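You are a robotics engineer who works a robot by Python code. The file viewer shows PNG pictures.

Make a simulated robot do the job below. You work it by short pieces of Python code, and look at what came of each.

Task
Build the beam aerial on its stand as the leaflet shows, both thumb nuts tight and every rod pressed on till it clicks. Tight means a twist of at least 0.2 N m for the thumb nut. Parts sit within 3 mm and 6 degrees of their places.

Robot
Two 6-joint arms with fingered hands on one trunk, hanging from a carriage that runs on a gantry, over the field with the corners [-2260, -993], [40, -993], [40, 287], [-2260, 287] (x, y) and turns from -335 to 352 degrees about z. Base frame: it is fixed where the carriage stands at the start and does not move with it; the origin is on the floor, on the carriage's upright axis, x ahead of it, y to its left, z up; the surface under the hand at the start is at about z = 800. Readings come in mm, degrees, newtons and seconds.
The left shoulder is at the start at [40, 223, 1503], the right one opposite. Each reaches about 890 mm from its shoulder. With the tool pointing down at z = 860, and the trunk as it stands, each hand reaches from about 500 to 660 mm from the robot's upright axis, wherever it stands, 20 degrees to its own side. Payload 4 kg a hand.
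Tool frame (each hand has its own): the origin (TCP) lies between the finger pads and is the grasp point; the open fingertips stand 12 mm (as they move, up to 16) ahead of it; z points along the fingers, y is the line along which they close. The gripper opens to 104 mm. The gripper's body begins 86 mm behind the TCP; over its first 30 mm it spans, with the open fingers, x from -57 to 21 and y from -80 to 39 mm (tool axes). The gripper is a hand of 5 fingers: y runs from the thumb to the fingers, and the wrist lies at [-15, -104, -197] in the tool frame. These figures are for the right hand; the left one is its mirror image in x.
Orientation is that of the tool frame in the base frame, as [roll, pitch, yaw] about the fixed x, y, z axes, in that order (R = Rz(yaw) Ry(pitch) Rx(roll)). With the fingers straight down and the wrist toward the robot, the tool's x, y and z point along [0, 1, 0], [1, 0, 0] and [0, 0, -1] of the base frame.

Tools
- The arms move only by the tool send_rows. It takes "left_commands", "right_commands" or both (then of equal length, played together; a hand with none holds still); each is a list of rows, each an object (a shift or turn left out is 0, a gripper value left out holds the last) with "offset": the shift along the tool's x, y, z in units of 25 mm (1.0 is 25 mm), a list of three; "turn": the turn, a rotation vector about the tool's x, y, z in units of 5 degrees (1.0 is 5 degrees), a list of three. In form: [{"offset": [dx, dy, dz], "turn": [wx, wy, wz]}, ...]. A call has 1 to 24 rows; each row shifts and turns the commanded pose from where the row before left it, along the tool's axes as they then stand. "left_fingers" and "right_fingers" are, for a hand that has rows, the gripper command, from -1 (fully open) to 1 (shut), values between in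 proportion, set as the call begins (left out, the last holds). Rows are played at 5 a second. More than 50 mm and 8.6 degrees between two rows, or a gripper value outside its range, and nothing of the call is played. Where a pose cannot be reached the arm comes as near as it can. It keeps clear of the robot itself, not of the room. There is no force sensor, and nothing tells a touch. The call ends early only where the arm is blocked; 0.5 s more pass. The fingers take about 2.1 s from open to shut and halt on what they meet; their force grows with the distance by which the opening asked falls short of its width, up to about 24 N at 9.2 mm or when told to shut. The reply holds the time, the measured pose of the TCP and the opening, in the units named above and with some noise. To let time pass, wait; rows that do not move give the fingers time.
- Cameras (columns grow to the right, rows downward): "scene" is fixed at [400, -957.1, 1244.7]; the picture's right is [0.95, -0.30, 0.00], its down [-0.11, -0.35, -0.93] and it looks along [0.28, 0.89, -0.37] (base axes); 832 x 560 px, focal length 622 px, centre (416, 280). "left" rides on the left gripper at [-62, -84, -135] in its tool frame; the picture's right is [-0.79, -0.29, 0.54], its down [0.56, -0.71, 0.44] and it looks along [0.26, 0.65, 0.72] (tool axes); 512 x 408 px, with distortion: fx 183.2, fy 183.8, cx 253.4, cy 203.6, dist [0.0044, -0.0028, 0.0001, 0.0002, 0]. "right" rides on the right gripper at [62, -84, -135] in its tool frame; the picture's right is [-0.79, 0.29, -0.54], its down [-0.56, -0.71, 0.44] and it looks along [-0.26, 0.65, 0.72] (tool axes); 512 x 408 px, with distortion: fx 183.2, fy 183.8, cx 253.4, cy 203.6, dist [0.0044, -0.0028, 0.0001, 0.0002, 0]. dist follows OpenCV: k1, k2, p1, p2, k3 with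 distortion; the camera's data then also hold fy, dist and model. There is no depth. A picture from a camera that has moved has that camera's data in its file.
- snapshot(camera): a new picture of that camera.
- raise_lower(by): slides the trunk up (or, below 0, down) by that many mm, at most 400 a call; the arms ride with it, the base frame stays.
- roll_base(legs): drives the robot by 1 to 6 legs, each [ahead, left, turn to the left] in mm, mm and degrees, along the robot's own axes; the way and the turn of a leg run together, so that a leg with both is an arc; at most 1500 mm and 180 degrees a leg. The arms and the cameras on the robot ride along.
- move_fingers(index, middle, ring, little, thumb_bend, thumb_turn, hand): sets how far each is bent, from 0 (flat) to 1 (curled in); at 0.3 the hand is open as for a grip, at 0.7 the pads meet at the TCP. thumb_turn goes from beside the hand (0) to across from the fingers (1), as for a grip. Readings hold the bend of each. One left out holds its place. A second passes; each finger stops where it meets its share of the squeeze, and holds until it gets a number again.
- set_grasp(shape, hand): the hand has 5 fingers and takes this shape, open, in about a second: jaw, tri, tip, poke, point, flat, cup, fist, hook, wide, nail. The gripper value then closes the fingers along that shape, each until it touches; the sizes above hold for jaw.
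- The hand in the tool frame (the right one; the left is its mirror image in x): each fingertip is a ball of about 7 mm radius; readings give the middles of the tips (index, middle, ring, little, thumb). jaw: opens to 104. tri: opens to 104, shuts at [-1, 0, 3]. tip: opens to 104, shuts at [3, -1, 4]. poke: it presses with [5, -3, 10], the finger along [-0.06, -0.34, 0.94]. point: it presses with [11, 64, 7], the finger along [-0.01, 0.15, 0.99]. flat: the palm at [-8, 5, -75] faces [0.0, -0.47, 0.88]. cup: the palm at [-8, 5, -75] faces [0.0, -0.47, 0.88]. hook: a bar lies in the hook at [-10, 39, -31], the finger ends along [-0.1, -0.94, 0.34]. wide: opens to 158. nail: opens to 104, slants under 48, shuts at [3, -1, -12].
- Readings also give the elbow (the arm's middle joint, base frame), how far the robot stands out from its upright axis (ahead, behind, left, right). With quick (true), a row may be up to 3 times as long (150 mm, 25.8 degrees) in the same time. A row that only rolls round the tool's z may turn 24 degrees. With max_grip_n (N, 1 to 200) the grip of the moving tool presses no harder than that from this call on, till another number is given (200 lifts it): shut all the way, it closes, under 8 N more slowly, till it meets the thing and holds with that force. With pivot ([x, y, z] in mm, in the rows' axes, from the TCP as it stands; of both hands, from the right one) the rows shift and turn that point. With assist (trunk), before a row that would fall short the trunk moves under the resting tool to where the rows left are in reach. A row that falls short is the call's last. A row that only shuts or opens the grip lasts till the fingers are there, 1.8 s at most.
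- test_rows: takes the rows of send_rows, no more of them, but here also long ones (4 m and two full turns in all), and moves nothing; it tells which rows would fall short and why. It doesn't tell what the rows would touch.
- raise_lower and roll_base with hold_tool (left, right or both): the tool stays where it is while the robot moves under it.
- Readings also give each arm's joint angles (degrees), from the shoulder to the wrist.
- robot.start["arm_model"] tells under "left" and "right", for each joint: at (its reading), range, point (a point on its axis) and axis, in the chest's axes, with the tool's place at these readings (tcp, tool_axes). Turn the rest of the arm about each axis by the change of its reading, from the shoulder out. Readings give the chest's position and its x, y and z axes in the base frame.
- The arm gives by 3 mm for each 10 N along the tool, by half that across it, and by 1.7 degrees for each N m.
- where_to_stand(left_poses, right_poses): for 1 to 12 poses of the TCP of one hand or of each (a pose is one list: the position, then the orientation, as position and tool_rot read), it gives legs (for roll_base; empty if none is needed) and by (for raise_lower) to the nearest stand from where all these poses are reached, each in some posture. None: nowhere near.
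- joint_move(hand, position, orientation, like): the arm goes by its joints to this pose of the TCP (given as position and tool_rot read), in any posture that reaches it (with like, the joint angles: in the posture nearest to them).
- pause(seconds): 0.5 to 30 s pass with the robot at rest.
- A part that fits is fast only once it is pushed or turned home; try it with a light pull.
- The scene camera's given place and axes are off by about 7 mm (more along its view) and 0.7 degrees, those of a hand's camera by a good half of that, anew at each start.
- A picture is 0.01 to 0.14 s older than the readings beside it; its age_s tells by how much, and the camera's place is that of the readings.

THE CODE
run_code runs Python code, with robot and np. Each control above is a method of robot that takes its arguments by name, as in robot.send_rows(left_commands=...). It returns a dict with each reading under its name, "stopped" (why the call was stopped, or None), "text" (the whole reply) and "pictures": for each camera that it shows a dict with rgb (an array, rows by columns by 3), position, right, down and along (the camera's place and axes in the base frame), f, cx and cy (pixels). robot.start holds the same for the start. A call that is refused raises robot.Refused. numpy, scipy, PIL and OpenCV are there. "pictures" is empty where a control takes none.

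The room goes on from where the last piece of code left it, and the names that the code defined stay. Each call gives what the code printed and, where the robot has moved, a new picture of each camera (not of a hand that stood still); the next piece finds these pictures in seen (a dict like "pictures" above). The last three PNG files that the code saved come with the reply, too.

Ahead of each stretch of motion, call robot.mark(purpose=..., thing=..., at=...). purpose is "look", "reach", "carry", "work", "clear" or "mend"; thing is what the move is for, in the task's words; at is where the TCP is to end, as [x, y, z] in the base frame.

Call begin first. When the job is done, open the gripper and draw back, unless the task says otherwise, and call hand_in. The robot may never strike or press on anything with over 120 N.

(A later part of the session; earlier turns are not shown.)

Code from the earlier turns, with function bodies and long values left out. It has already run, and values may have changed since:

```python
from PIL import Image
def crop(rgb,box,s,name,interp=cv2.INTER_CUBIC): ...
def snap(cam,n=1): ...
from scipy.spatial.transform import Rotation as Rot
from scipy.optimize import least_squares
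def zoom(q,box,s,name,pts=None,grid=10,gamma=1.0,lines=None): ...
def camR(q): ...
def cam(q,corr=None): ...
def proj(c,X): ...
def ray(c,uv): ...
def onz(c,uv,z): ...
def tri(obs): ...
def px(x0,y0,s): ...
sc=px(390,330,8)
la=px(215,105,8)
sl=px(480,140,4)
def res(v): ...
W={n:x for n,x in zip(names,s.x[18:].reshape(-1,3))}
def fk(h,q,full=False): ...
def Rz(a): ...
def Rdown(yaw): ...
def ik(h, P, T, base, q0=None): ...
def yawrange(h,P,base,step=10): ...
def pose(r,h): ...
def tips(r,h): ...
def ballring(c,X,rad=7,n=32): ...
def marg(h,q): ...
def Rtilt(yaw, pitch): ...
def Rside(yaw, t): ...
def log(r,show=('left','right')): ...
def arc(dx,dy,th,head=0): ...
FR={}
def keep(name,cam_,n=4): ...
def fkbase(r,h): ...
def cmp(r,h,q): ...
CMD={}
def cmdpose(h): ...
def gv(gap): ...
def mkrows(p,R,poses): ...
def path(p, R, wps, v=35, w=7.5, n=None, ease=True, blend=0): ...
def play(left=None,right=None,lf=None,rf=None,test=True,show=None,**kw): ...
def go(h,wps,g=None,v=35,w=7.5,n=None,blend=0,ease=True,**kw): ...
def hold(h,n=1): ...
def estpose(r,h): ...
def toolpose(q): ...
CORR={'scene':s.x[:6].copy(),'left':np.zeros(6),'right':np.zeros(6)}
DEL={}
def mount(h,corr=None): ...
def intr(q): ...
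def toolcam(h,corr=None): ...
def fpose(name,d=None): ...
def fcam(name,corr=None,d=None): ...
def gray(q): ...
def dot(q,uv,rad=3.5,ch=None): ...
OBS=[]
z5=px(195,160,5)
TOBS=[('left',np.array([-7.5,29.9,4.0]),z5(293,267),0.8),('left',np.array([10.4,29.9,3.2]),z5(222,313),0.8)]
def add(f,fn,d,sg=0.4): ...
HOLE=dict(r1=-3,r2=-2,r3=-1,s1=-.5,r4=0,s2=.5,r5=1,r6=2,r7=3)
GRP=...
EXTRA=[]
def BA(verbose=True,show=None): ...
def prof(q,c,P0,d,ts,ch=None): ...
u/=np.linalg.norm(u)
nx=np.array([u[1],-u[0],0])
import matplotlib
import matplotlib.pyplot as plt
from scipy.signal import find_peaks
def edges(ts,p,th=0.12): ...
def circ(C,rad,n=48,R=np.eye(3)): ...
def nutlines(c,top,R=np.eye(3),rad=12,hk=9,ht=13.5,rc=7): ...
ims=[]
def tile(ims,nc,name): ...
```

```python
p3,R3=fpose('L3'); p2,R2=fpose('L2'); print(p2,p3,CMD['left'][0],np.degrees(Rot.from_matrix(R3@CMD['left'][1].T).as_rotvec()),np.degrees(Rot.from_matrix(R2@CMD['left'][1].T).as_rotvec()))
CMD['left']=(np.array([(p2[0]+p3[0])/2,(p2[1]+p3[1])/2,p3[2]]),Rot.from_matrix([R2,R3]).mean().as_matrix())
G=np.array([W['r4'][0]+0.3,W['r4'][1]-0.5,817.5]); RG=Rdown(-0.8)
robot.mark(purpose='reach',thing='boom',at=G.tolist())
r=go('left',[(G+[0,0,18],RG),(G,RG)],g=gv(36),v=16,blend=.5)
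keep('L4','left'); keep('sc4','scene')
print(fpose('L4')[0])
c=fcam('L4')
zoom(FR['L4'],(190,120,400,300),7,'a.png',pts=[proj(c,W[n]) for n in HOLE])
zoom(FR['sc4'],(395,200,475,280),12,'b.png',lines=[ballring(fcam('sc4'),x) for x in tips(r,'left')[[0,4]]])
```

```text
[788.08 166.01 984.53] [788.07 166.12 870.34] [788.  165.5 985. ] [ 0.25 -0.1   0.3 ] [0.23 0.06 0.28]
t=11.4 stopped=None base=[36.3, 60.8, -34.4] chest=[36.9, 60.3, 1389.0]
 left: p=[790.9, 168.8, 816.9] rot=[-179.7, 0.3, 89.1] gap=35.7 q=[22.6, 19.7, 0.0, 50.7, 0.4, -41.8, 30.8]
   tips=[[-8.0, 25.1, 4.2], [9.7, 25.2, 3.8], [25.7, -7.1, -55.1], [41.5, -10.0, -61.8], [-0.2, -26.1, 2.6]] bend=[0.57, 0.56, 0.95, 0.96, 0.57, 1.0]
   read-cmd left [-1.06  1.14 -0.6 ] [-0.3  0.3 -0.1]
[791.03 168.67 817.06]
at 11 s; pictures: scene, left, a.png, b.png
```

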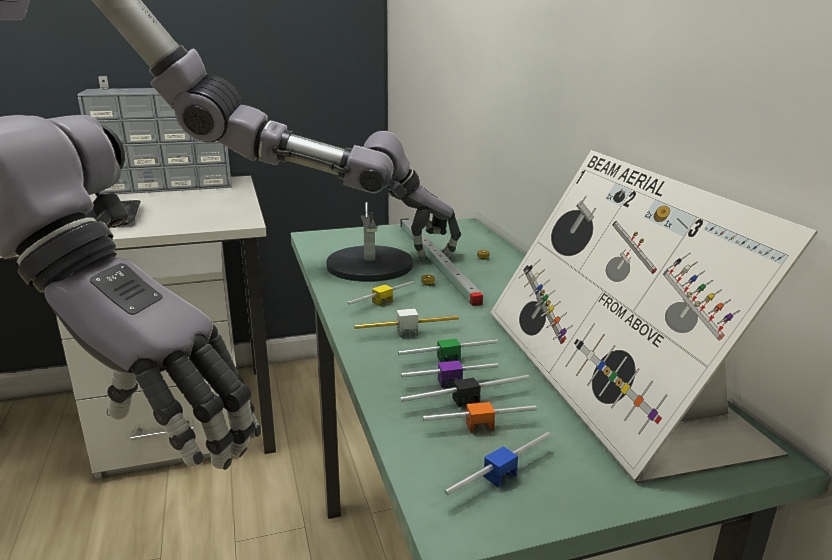

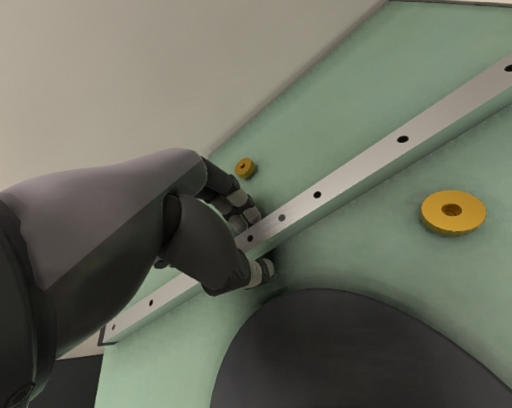

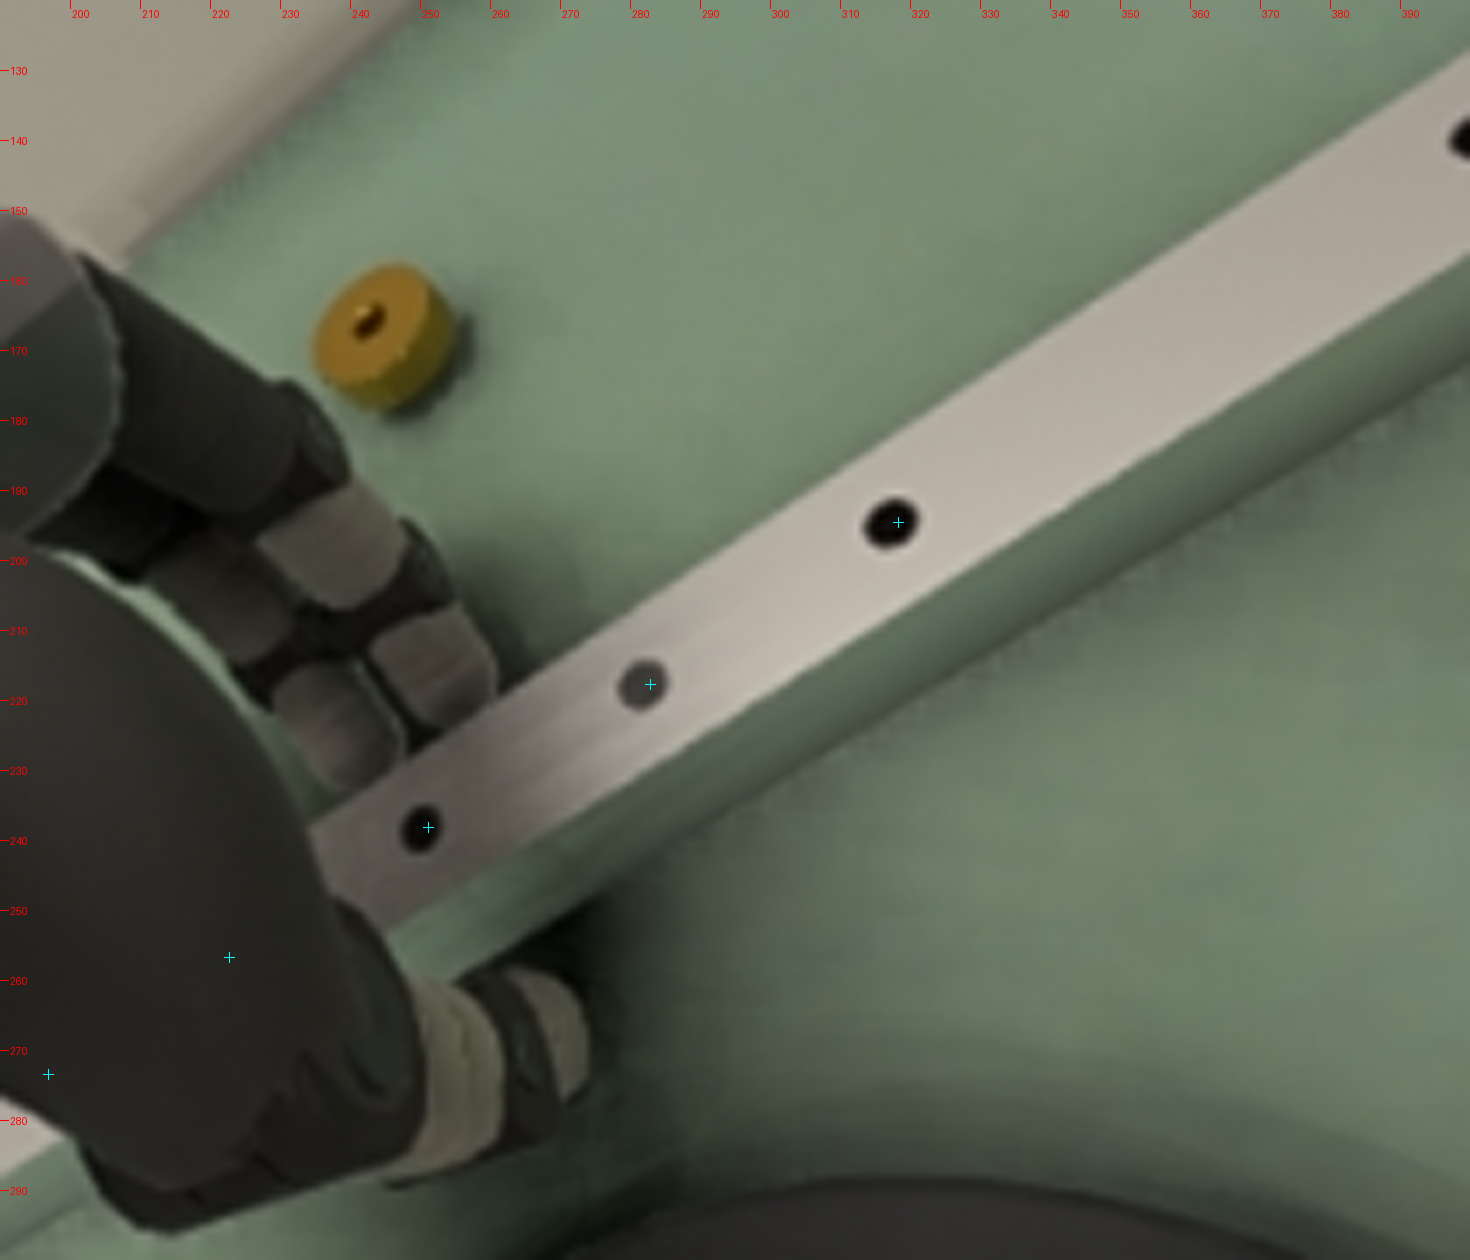

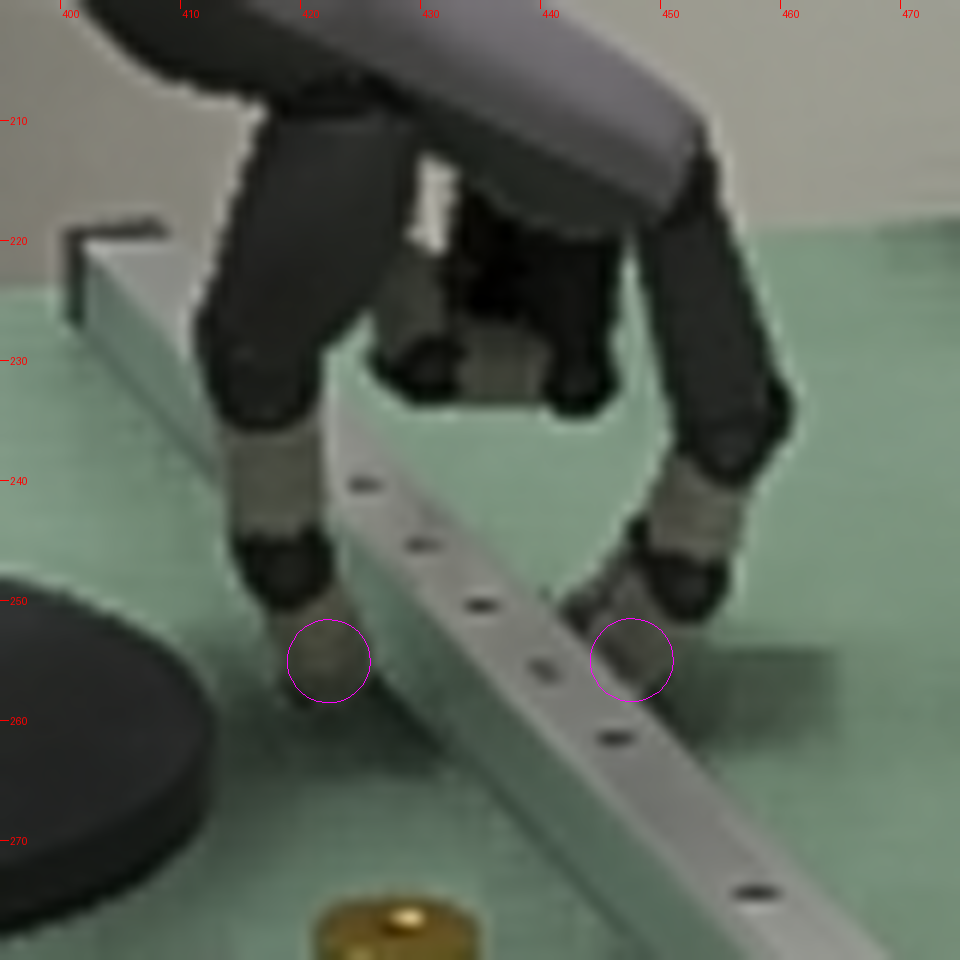

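```python
def boomdots(f,names,pre='',pts=None,sg=0.2,store=True):
    c=fcam(f); out={}
    for n in names:
        X=W[pre+n] if pts is None else pts[n]
        rg=proj(c,circ(X,3)); rad=np.linalg.norm(rg-rg.mean(0),axis=1).max()+1.5
        uv=dot(FR[f],proj(c,X),rad); out[n]=uv
        if store: OBS.append((f,pre+n,uv,sg))
    return out
boomdots('L4',['r2','r3','s1','r4','r6','r7'])
OBS.append(('L4','nutB',px(190,120,7)(369,320),0.4))
BA(show=['r4','stud1','stud2','sb1','nutA','nutB'])
robot.mark(purpose='reach',thing='boom',at=G.tolist())
r=play(left=hold('left'),lf=1.0)
keep('L5','left',2)
robot.mark(purpose='carry',thing='boom',at=[656,171,909])
p=CMD['left'][0]
r=go('left',[(p+[0,0,60],None),(p+[-15,0,135],None),([700,170,962],Rdown(-5.5))],v=26,blend=1.0)
keep('L6','left'); keep('sc6','scene')
```

```text
rms 0.40164395474348824
scene [ 0.1   2.31  4.42 -0.72 -0.3  -0.71] [2.12 2.05 2.69 0.09 0.1  0.14]
left [ 0.48  0.22  0.53 -0.03 -0.18 -0.1 ] [0.61 0.62 1.96 0.1  0.09 0.09]
right [-1.47 -0.95 -3.67 -0.13  0.09  0.01] [1.4  1.22 1.55 0.14 0.14 0.09]
L0 [ 0.45  0.26 -0.01  0.01 -0.02 -0.  ]
L1 [ 0.01 -0.08  0.36 -0.01 -0.01  0.01]
L2 [-0.33  0.55  0.08  0.04  0.02  0.  ]
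L3 [-0.   -0.25 -0.03 -0.01  0.   -0.02]
L4 [-0.02 -0.48 -0.36 -0.01  0.    0.01]
R0 [-0.17  0.16  0.06  0.   -0.   -0.  ]
R1 [ 0.13  0.12  0.15  0.02 -0.03  0.01]
R3 [-0.03 -0.25 -0.19 -0.02  0.04 -0.01]
r4 [791.41 168.26 822.66] [1.39 0.88 1.73]
stud1 [652.29 136.81 922.56] [1.35 0.92 1.71]
stud2 [658.82 204.43 922.53] [1.38 0.98 1.71]
sb1 [652.28 136.81 892.72] [1.36 0.92 2.09]
nutA [737.14  48.44 817.14] [1.35 0.81 1.81]
nutB [888.63 147.96 817.16] [1.63 0.96 1.82]
tip left [-0.09  0.23]
tip left [0.19 0.06]
t=13.1 stopped=None base=[36.3, 60.8, -34.4] chest=[36.8, 60.3, 1389.0]
 left: p=[790.5, 168.9, 816.6] rot=[-179.7, 0.3, 89.1] gap=13.0 q=[22.5, 19.7, 0.0, 50.7, 0.4, -41.7, 30.9]
   tips=[[-7.1, 12.5, 4.0], [10.0, 13.7, 4.4], [25.1, -7.1, -61.0], [42.2, -10.3, -67.2], [-0.4, -15.0, 3.2]] bend=[0.65, 0.65, 0.99, 1.0, 0.63, 1.0]
   read-cmd left [-1.46  1.24 -0.9 ] [-0.3  0.3 -0.1]
t=15.6 stopped=None base=[36.3, 60.8, -34.4] chest=[36.9, 60.4, 1389.0]
 left: p=[699.9, 171.5, 960.9] rot=[179.8, 0.1, 84.3] gap=12.0 q=[1.2, 29.8, 0.0, 103.8, 9.1, -72.6, 36.6]
   tips=[[-7.1, 13.9, 4.2], [10.0, 13.7, 4.4], [27.4, -4.3, -66.3], [42.8, -7.8, -69.4], [-0.4, -15.0, 3.2]] bend=[0.65, 0.65, 1.0, 1.0, 0.63, 1.0]
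   read-cmd left [-0.1  1.5 -1.1] [-0.12 -0.19 -0.2 ]
at 16 s; pictures: scene, left
```

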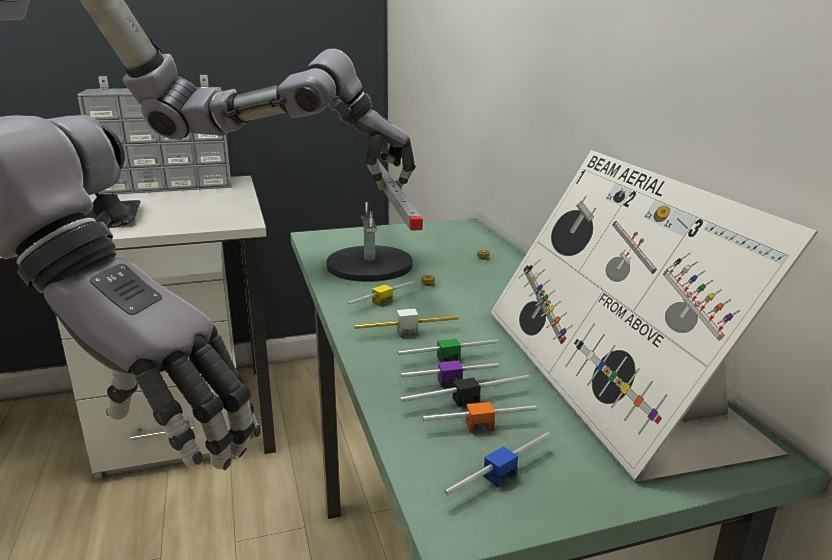

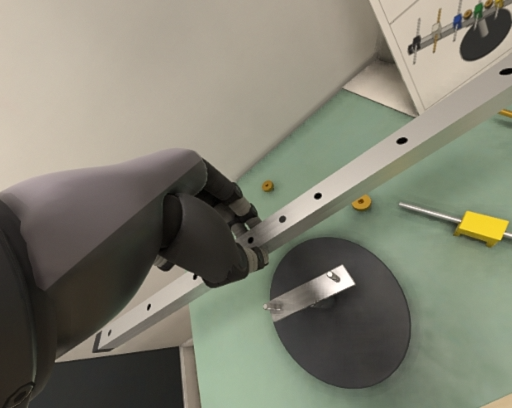

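```python
def boomfit(f,c,X0,u0,names=('r2','r3','s1','r4','r6','r7'),extra=None):
    # fit centre and direction of the row of marks as seen by camera c
    uvs={}
    for n in names:
        X=X0+u0*68*HOLE[n]; rg=proj(c,circ(X,3)); rad=np.linalg.norm(rg-rg.mean(0),axis=1).max()+2
        uvs[n]=dot(FR[f],dot(FR[f],proj(c,X),rad+1.5),rad-.5)
    def un(v): 
        a=u0+v[3]*e1+v[4]*e2; return a/np.linalg.norm(a)
    e1=np.cross(u0,[0,0,1]); e1/=np.linalg.norm(e1); e2=np.cross(u0,e1)
    def res(v):
        r=[proj(c,v[:3]+un(v)*68*HOLE[n])-uvs[n] for n in names]
        if extra: r.append(extra(v[:3],un(v)))
        return np.concatenate(r)
    s=least_squares(res,np.r_[X0,0,0]); return s.x[:3],un(s.x),s.fun,uvs
p4,R4=fpose('L4'); tc=toolcam('left')
Xb=R4.T@(W['r4']-p4); ub=R4.T@(W['r7']-W['r1']); ub/=np.linalg.norm(ub); print('before grip',Xb,ub*57.3)
for f in ('L5','L6'):
    X,u_,e,uvs=boomfit(f,tc,Xb,ub,extra=lambda X,u:np.array([(X[2]-Xb[2])*0.05]))
    print(f,X,u_*57.3,e)
c=fcam('L6')
zoom(FR['L6'],(255,255,365,330),13,'a.png',pts=[proj(c,W[n]) for n in ('stud1','stud2','sb1','sb2')],gamma=1.2)
zoom(FR['L6'],(90,60,512,360),3.5,'b.png',pts=list(uvs.values()),grid=50)
zoom(FR['sc6'],(350,130,440,250),10,'c.png',pts=[proj(fcam('sc6'),W[n]) for n in ('stud1','stud2','sb1','sb2')])
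```

```text
before grip [ 0.06  0.38 -5.97] [57.3  -0.16 -0.25]
L5 [ 0.3  -1.89 -6.4 ] [57.3  -0.33 -0.22] [ 0.    0.02  0.05  0.02  0.01  0.   -0.1  -0.08  0.02  0.01  0.01  0.03 -0.02]
L6 [ 0.19 -1.49 -6.13] [57.28 -1.15 -1.08] [-0.    0.06  0.02 -0.07  0.08 -0.03 -0.11 -0.03 -0.05  0.1   0.06 -0.04 -0.01]
at 16 s; pictures: a.png, b.png, c.png
```

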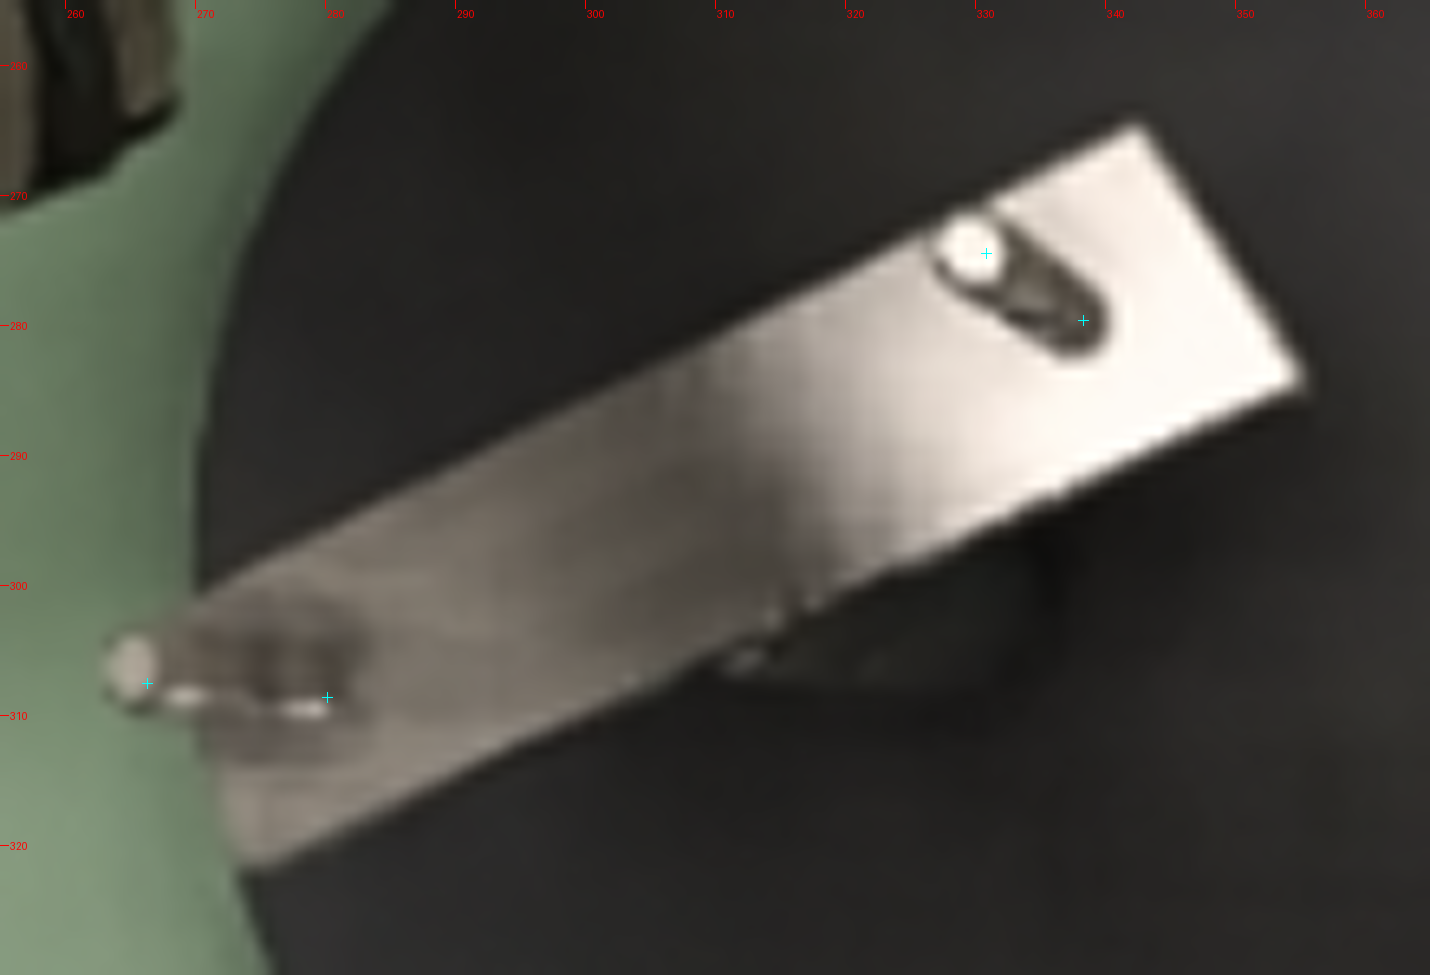

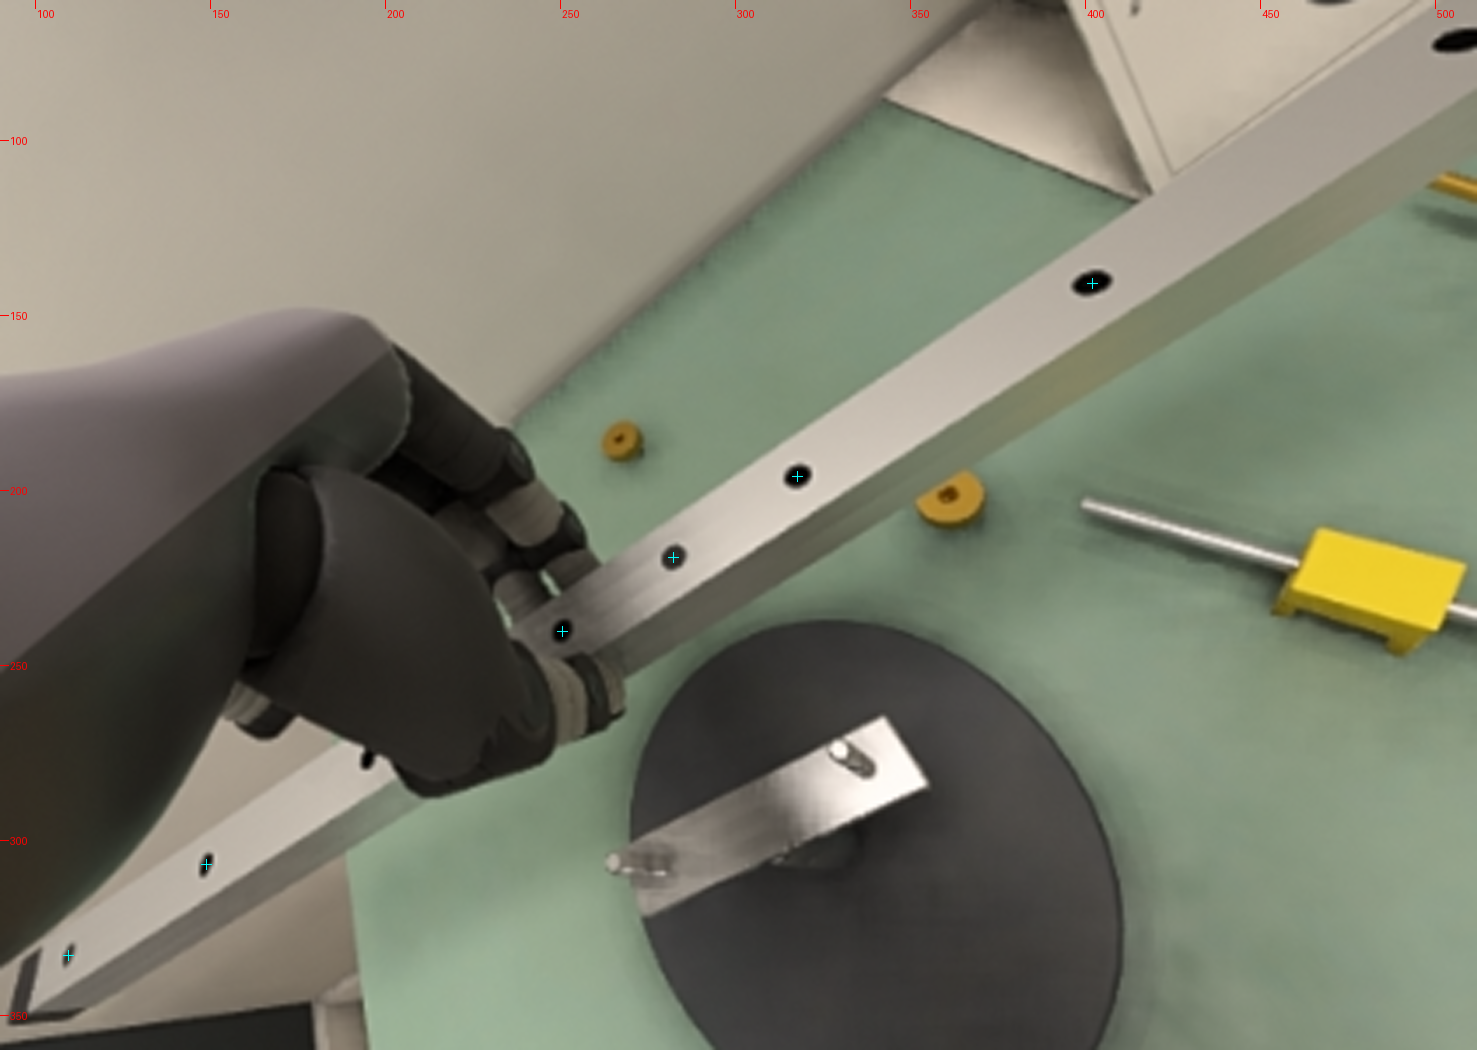

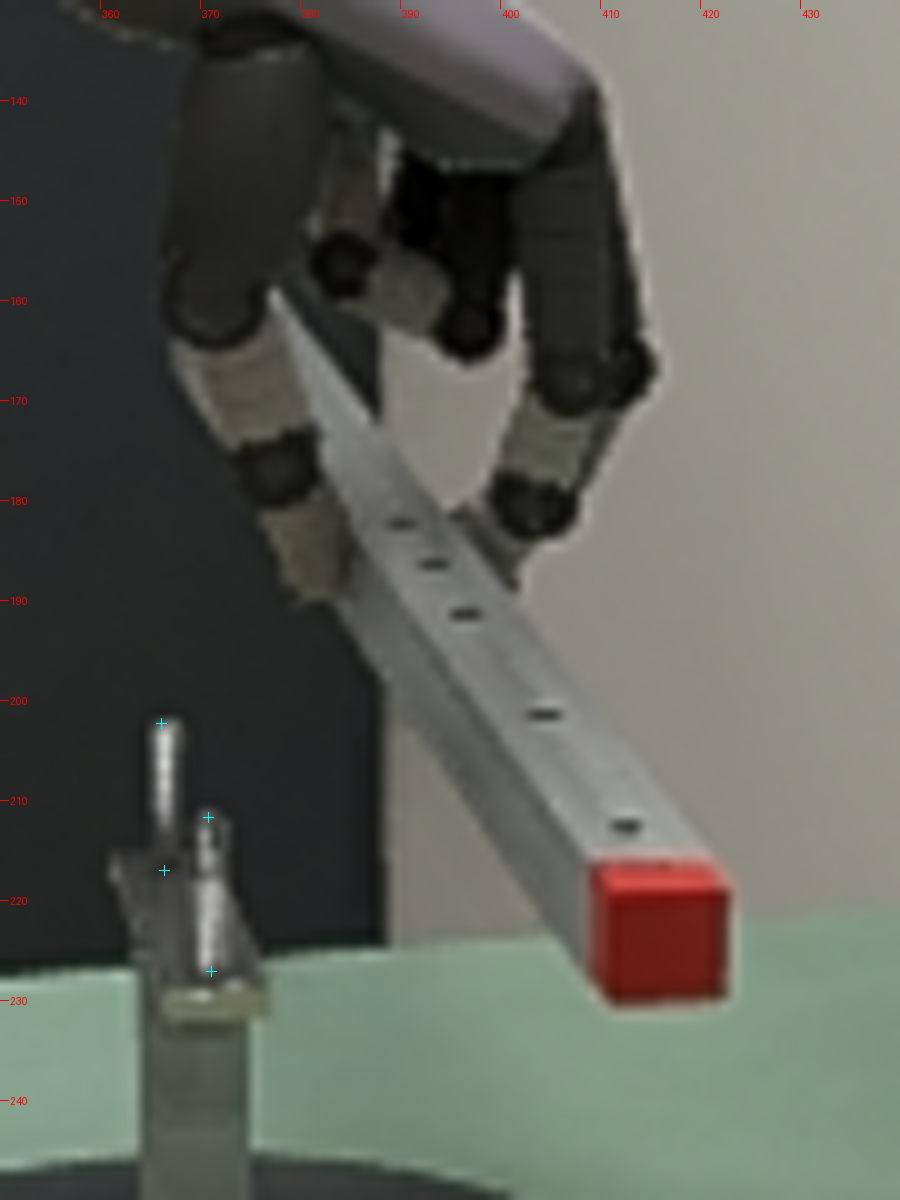

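```python
z13=px(255,255,13)
add('L6',z13,dict(stud1=(970,248),stud2=(132,667)),0.2)
add('L6',z13,dict(c1=(1138,122),c2=(1304,380),c3=(256,872),sb1=(1073,323)),0.5)
add('L0',la,dict(c1=(712,786),c2=(755,876),c3=(318,1098)),0.5)
add('L1',px(230,100,5.5),dict(c1=(423,553),c2=(452,613),c3=(153,767)),0.5)
add('L2',z5,dict(c1=(1087,1133)),0.5)
add('L6',px(90,60,3.5),dict(nutB=(619,439),nutA=(948,494),yel1=(1084,504)),0.45)
GRP[3]=['sb1','sb2','c1','c2','c3']
# the scene camera's stud tips, read again from the closer zoom
OBS[:]=[o for o in OBS if not(o[0]=='sc0' and o[1] in('stud1','stud2'))]
add('sc0',px(350,130,10),dict(stud1=(211,815),stud2=(166,720)),0.35)
BA(show=['stud1','stud2','sb1','c1','c2','c3','nutA','nutB','r4'])
tc=toolcam('left'); p4,R4=fpose('L4'); Xb=R4.T@(W['r4']-p4)
Xb,ub,e,uvs=boomfit('L6',tc,Xb,ub,extra=lambda X,u:np.array([(X[2]-Xb[2])*0.1])); print(Xb,ub*57.3)
p6,R6=fpose('L6'); c=fcam('sc6'); z10=px(350,130,10)
for n,p in dict(r1=(626,826),r2=(545,714),r3=(466,614),s1=(433,564),r4=(401,523)).items():
    print(n,proj(c,p6+R6@(Xb+ub*68*HOLE[n]))-z10(*p))
# roll of the boom from its red end face in the scene picture
us=W['stud2']-W['stud1']; us/=np.linalg.norm(us); print(np.degrees(np.arctan2(us[0],us[1])),p6-CMD['left'][0],np.degrees(Rot.from_matrix(R6@CMD['left'][1].T).as_rotvec()))
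ex=np.cross([0,0,1],ub); ex/=np.linalg.norm(ex); ez=np.cross(ub,ex)
def boxlines(c,O_,ax,lo,hi):
    import itertools
    V={k:O_+sum((lo,hi)[k[i]][i]*ax[i] for i in range(3)) for k in itertools.product((0,1),repeat=3)}
    return [proj(c,np.array([V[a],V[b]])) for a in V for b in V if a<b and sum(x!=y for x,y in zip(a,b))==1]
zoom(FR['sc6'],(395,200,435,240),22,'a.png',lines=boxlines(c,p6+R6@Xb,[R6@ub,R6@ex,R6@ez],(-236,-10.5,-.5),(-222,10.5,20.5)))
zoom(FR['L6'],(230,90,460,280),6,'b.png',lines=boxlines(tc,Xb,[ub,ex,ez],(-200,-10,0),(10,10,20)))
```

```text
rms 0.4181888992478729
scene [-0.13  2.41  4.82 -0.71 -0.29 -0.74] [2.09 2.01 2.57 0.08 0.1  0.13]
left [ 0.51  0.15  0.48 -0.04 -0.18 -0.1 ] [0.6  0.62 1.89 0.1  0.09 0.09]
right [-1.46 -0.98 -3.62 -0.12  0.09  0.02] [1.38 1.21 1.53 0.14 0.13 0.09]
L0 [ 0.55  0.33  0.05  0.01 -0.01 -0.01]
L1 [ 0.09  0.02  0.51 -0.01  0.01 -0.  ]
L2 [-0.23  0.64  0.08  0.03  0.02 -0.  ]
L3 [ 0.08 -0.18 -0.02 -0.01  0.   -0.02]
L4 [ 0.07 -0.4  -0.37 -0.01  0.    0.01]
L6 [-0.49 -0.36 -0.16 -0.01 -0.02  0.03]
R0 [-0.17  0.13  0.07 -0.   -0.   -0.01]
R1 [ 0.13  0.13  0.14  0.02 -0.03  0.01]
R3 [-0.02 -0.23 -0.19 -0.02  0.04 -0.01]
stud1 [652.52 137.   922.65] [1.23 0.82 1.62]
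stud2 [659.72 204.56 922.61] [1.26 0.89 1.62]
sb1 [652.49 137.   892.21] [1.24 0.83 1.69]
c1 [660.91 124.06 892.23] [1.24 0.83 1.68]
c2 [641.48 126.24 892.22] [1.26 0.86 1.69]
c3 [650.5  215.71 892.21] [1.31 1.01 1.69]
nutA [737.24  48.43 817.13] [1.31 0.78 1.77]
nutB [888.72 148.03 817.15] [1.59 0.92 1.78]
r4 [791.51 168.29 822.68] [1.36 0.85 1.7 ]
tip left [-0.12  0.28]
tip left [0.17 0.1 ]
[ 0.13 -1.5  -6.17] [57.28 -1.16 -1.08]
r1 [0.16 0.39]
r2 [-0.28  0.1 ]
r3 [ 0.01 -0.13]
s1 [-0.19  0.16]
r4 [-0.31 -0.21]
6.0840172863715845 [-0.13  1.75 -0.59] [-0.2  -0.22 -0.15]
at 16 s; pictures: a.png, b.png
```

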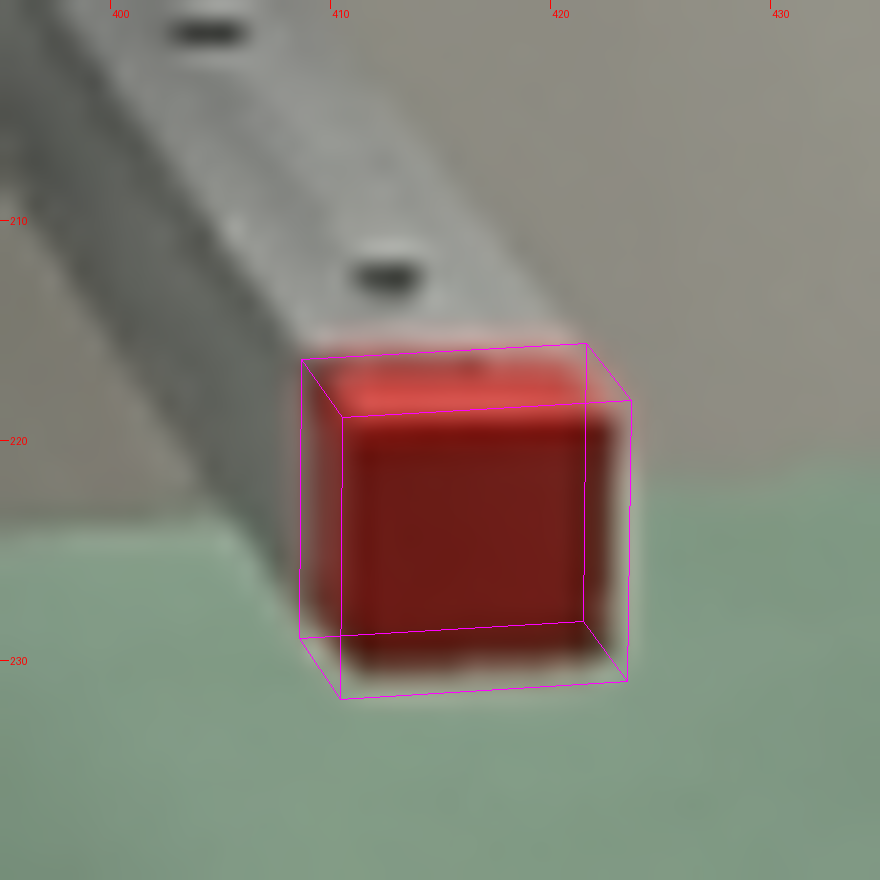

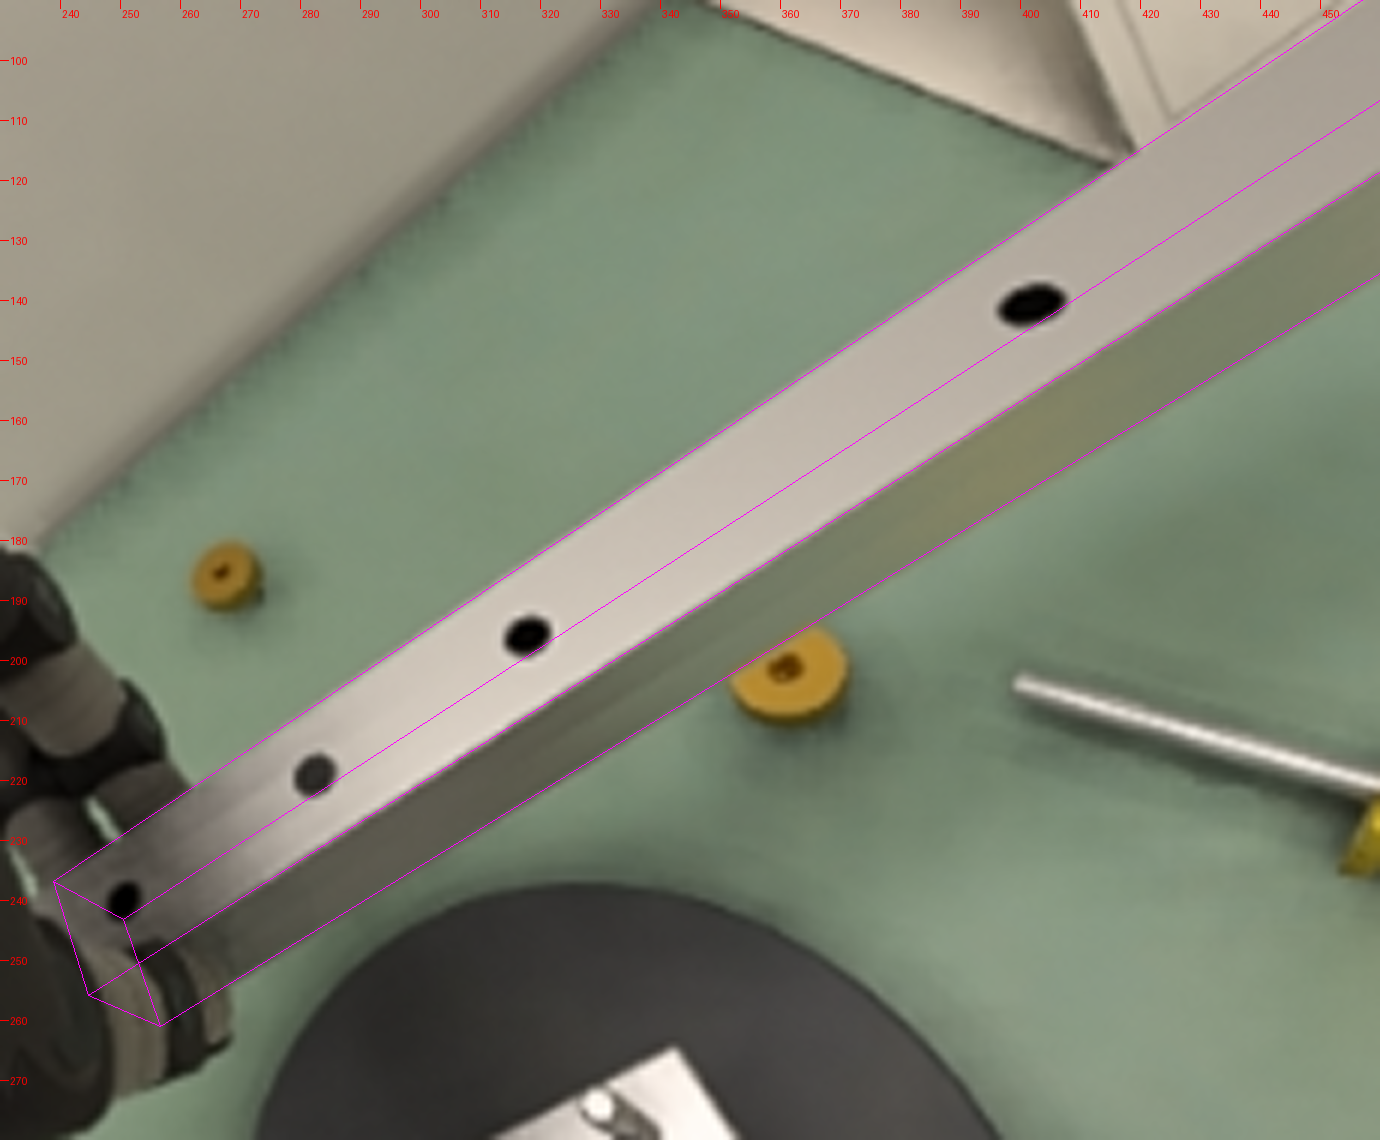

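```python
def sync(h,f): CMD[h]=fpose(f)
def tool_for(Xt,At,Xw,Aw):
    # object frame (origin Xt, axes At as columns) in the tool -> tool pose that puts it at (Xw,Aw)
    R=Aw@At.T; return Xw-R@Xt,R
def frame(u):
    u=np.array(u,float); u/=np.linalg.norm(u); return u
us=W['stud2']-W['stud1']; us[2]=0; us/=np.linalg.norm(us); dn=np.array([0,0,-1.])
Aw=np.c_[us,np.cross(dn,us),dn]; At=np.c_[ub,ex,ez]
SC=(W['stud1']+W['stud2'])/2; print(SC)
sync('left','L6')
ph,Rh=tool_for(Xb,At,SC+[0,0,24],Aw); print(ph,Rot.from_matrix(Rh).as_euler('xyz',degrees=True))
robot.mark(purpose='carry',thing='boom',at=(ph-[0,0,34]).tolist())
r=go('left',[(ph+[6,0,9],Rh),(ph,Rh)],v=14,blend=.5)
keep('L7','left'); keep('sc7','scene')
X7,u7,e,uvs=boomfit('L7',tc,Xb,ub,extra=lambda X,u:np.array([(X[2]-Xb[2])*0.1])); print(X7,u7*57.3,fpose('L7')[0]-ph)
c=fcam('L7')
zoom(FR['L7'],(215,195,345,315),11,'a.png',pts=[proj(c,W[n]) for n in ('stud1','stud2','sb1','sb2','c1','c2','c3')],gamma=.8)
zoom(FR['sc7'],(345,170,415,250),14,'b.png',pts=[proj(fcam('sc7'),W[n]) for n in ('stud1','stud2','sb1','sb2')])
```

```text
[656.12 170.78 922.63]
[657.58 170.35 940.46] [179.98   1.08  82.76]
t=17.1 stopped=None base=[36.3, 60.8, -34.4] chest=[36.8, 60.3, 1389.0]
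 left: p=[656.0, 170.9, 941.0] rot=[-179.7, 1.2, 82.6] gap=12.0 q=[-6.3, 28.6, 0.0, 109.2, 7.8, -70.4, 38.5]
   tips=[[-7.1, 13.9, 4.2], [10.0, 13.7, 4.4], [27.4, -4.3, -66.3], [42.8, -7.8, -69.4], [-0.4, -15.0, 3.2]] bend=[0.65, 0.65, 1.0, 1.0, 0.63, 1.0]
   read-cmd left [-1.58  0.55  0.54] [-0.08  0.33 -0.16]
[ 0.11 -1.48 -6.11] [57.27 -1.29 -1.29] [-1.22 -0.15  0.37]
at 17 s; pictures: scene, left, a.png, b.png
```

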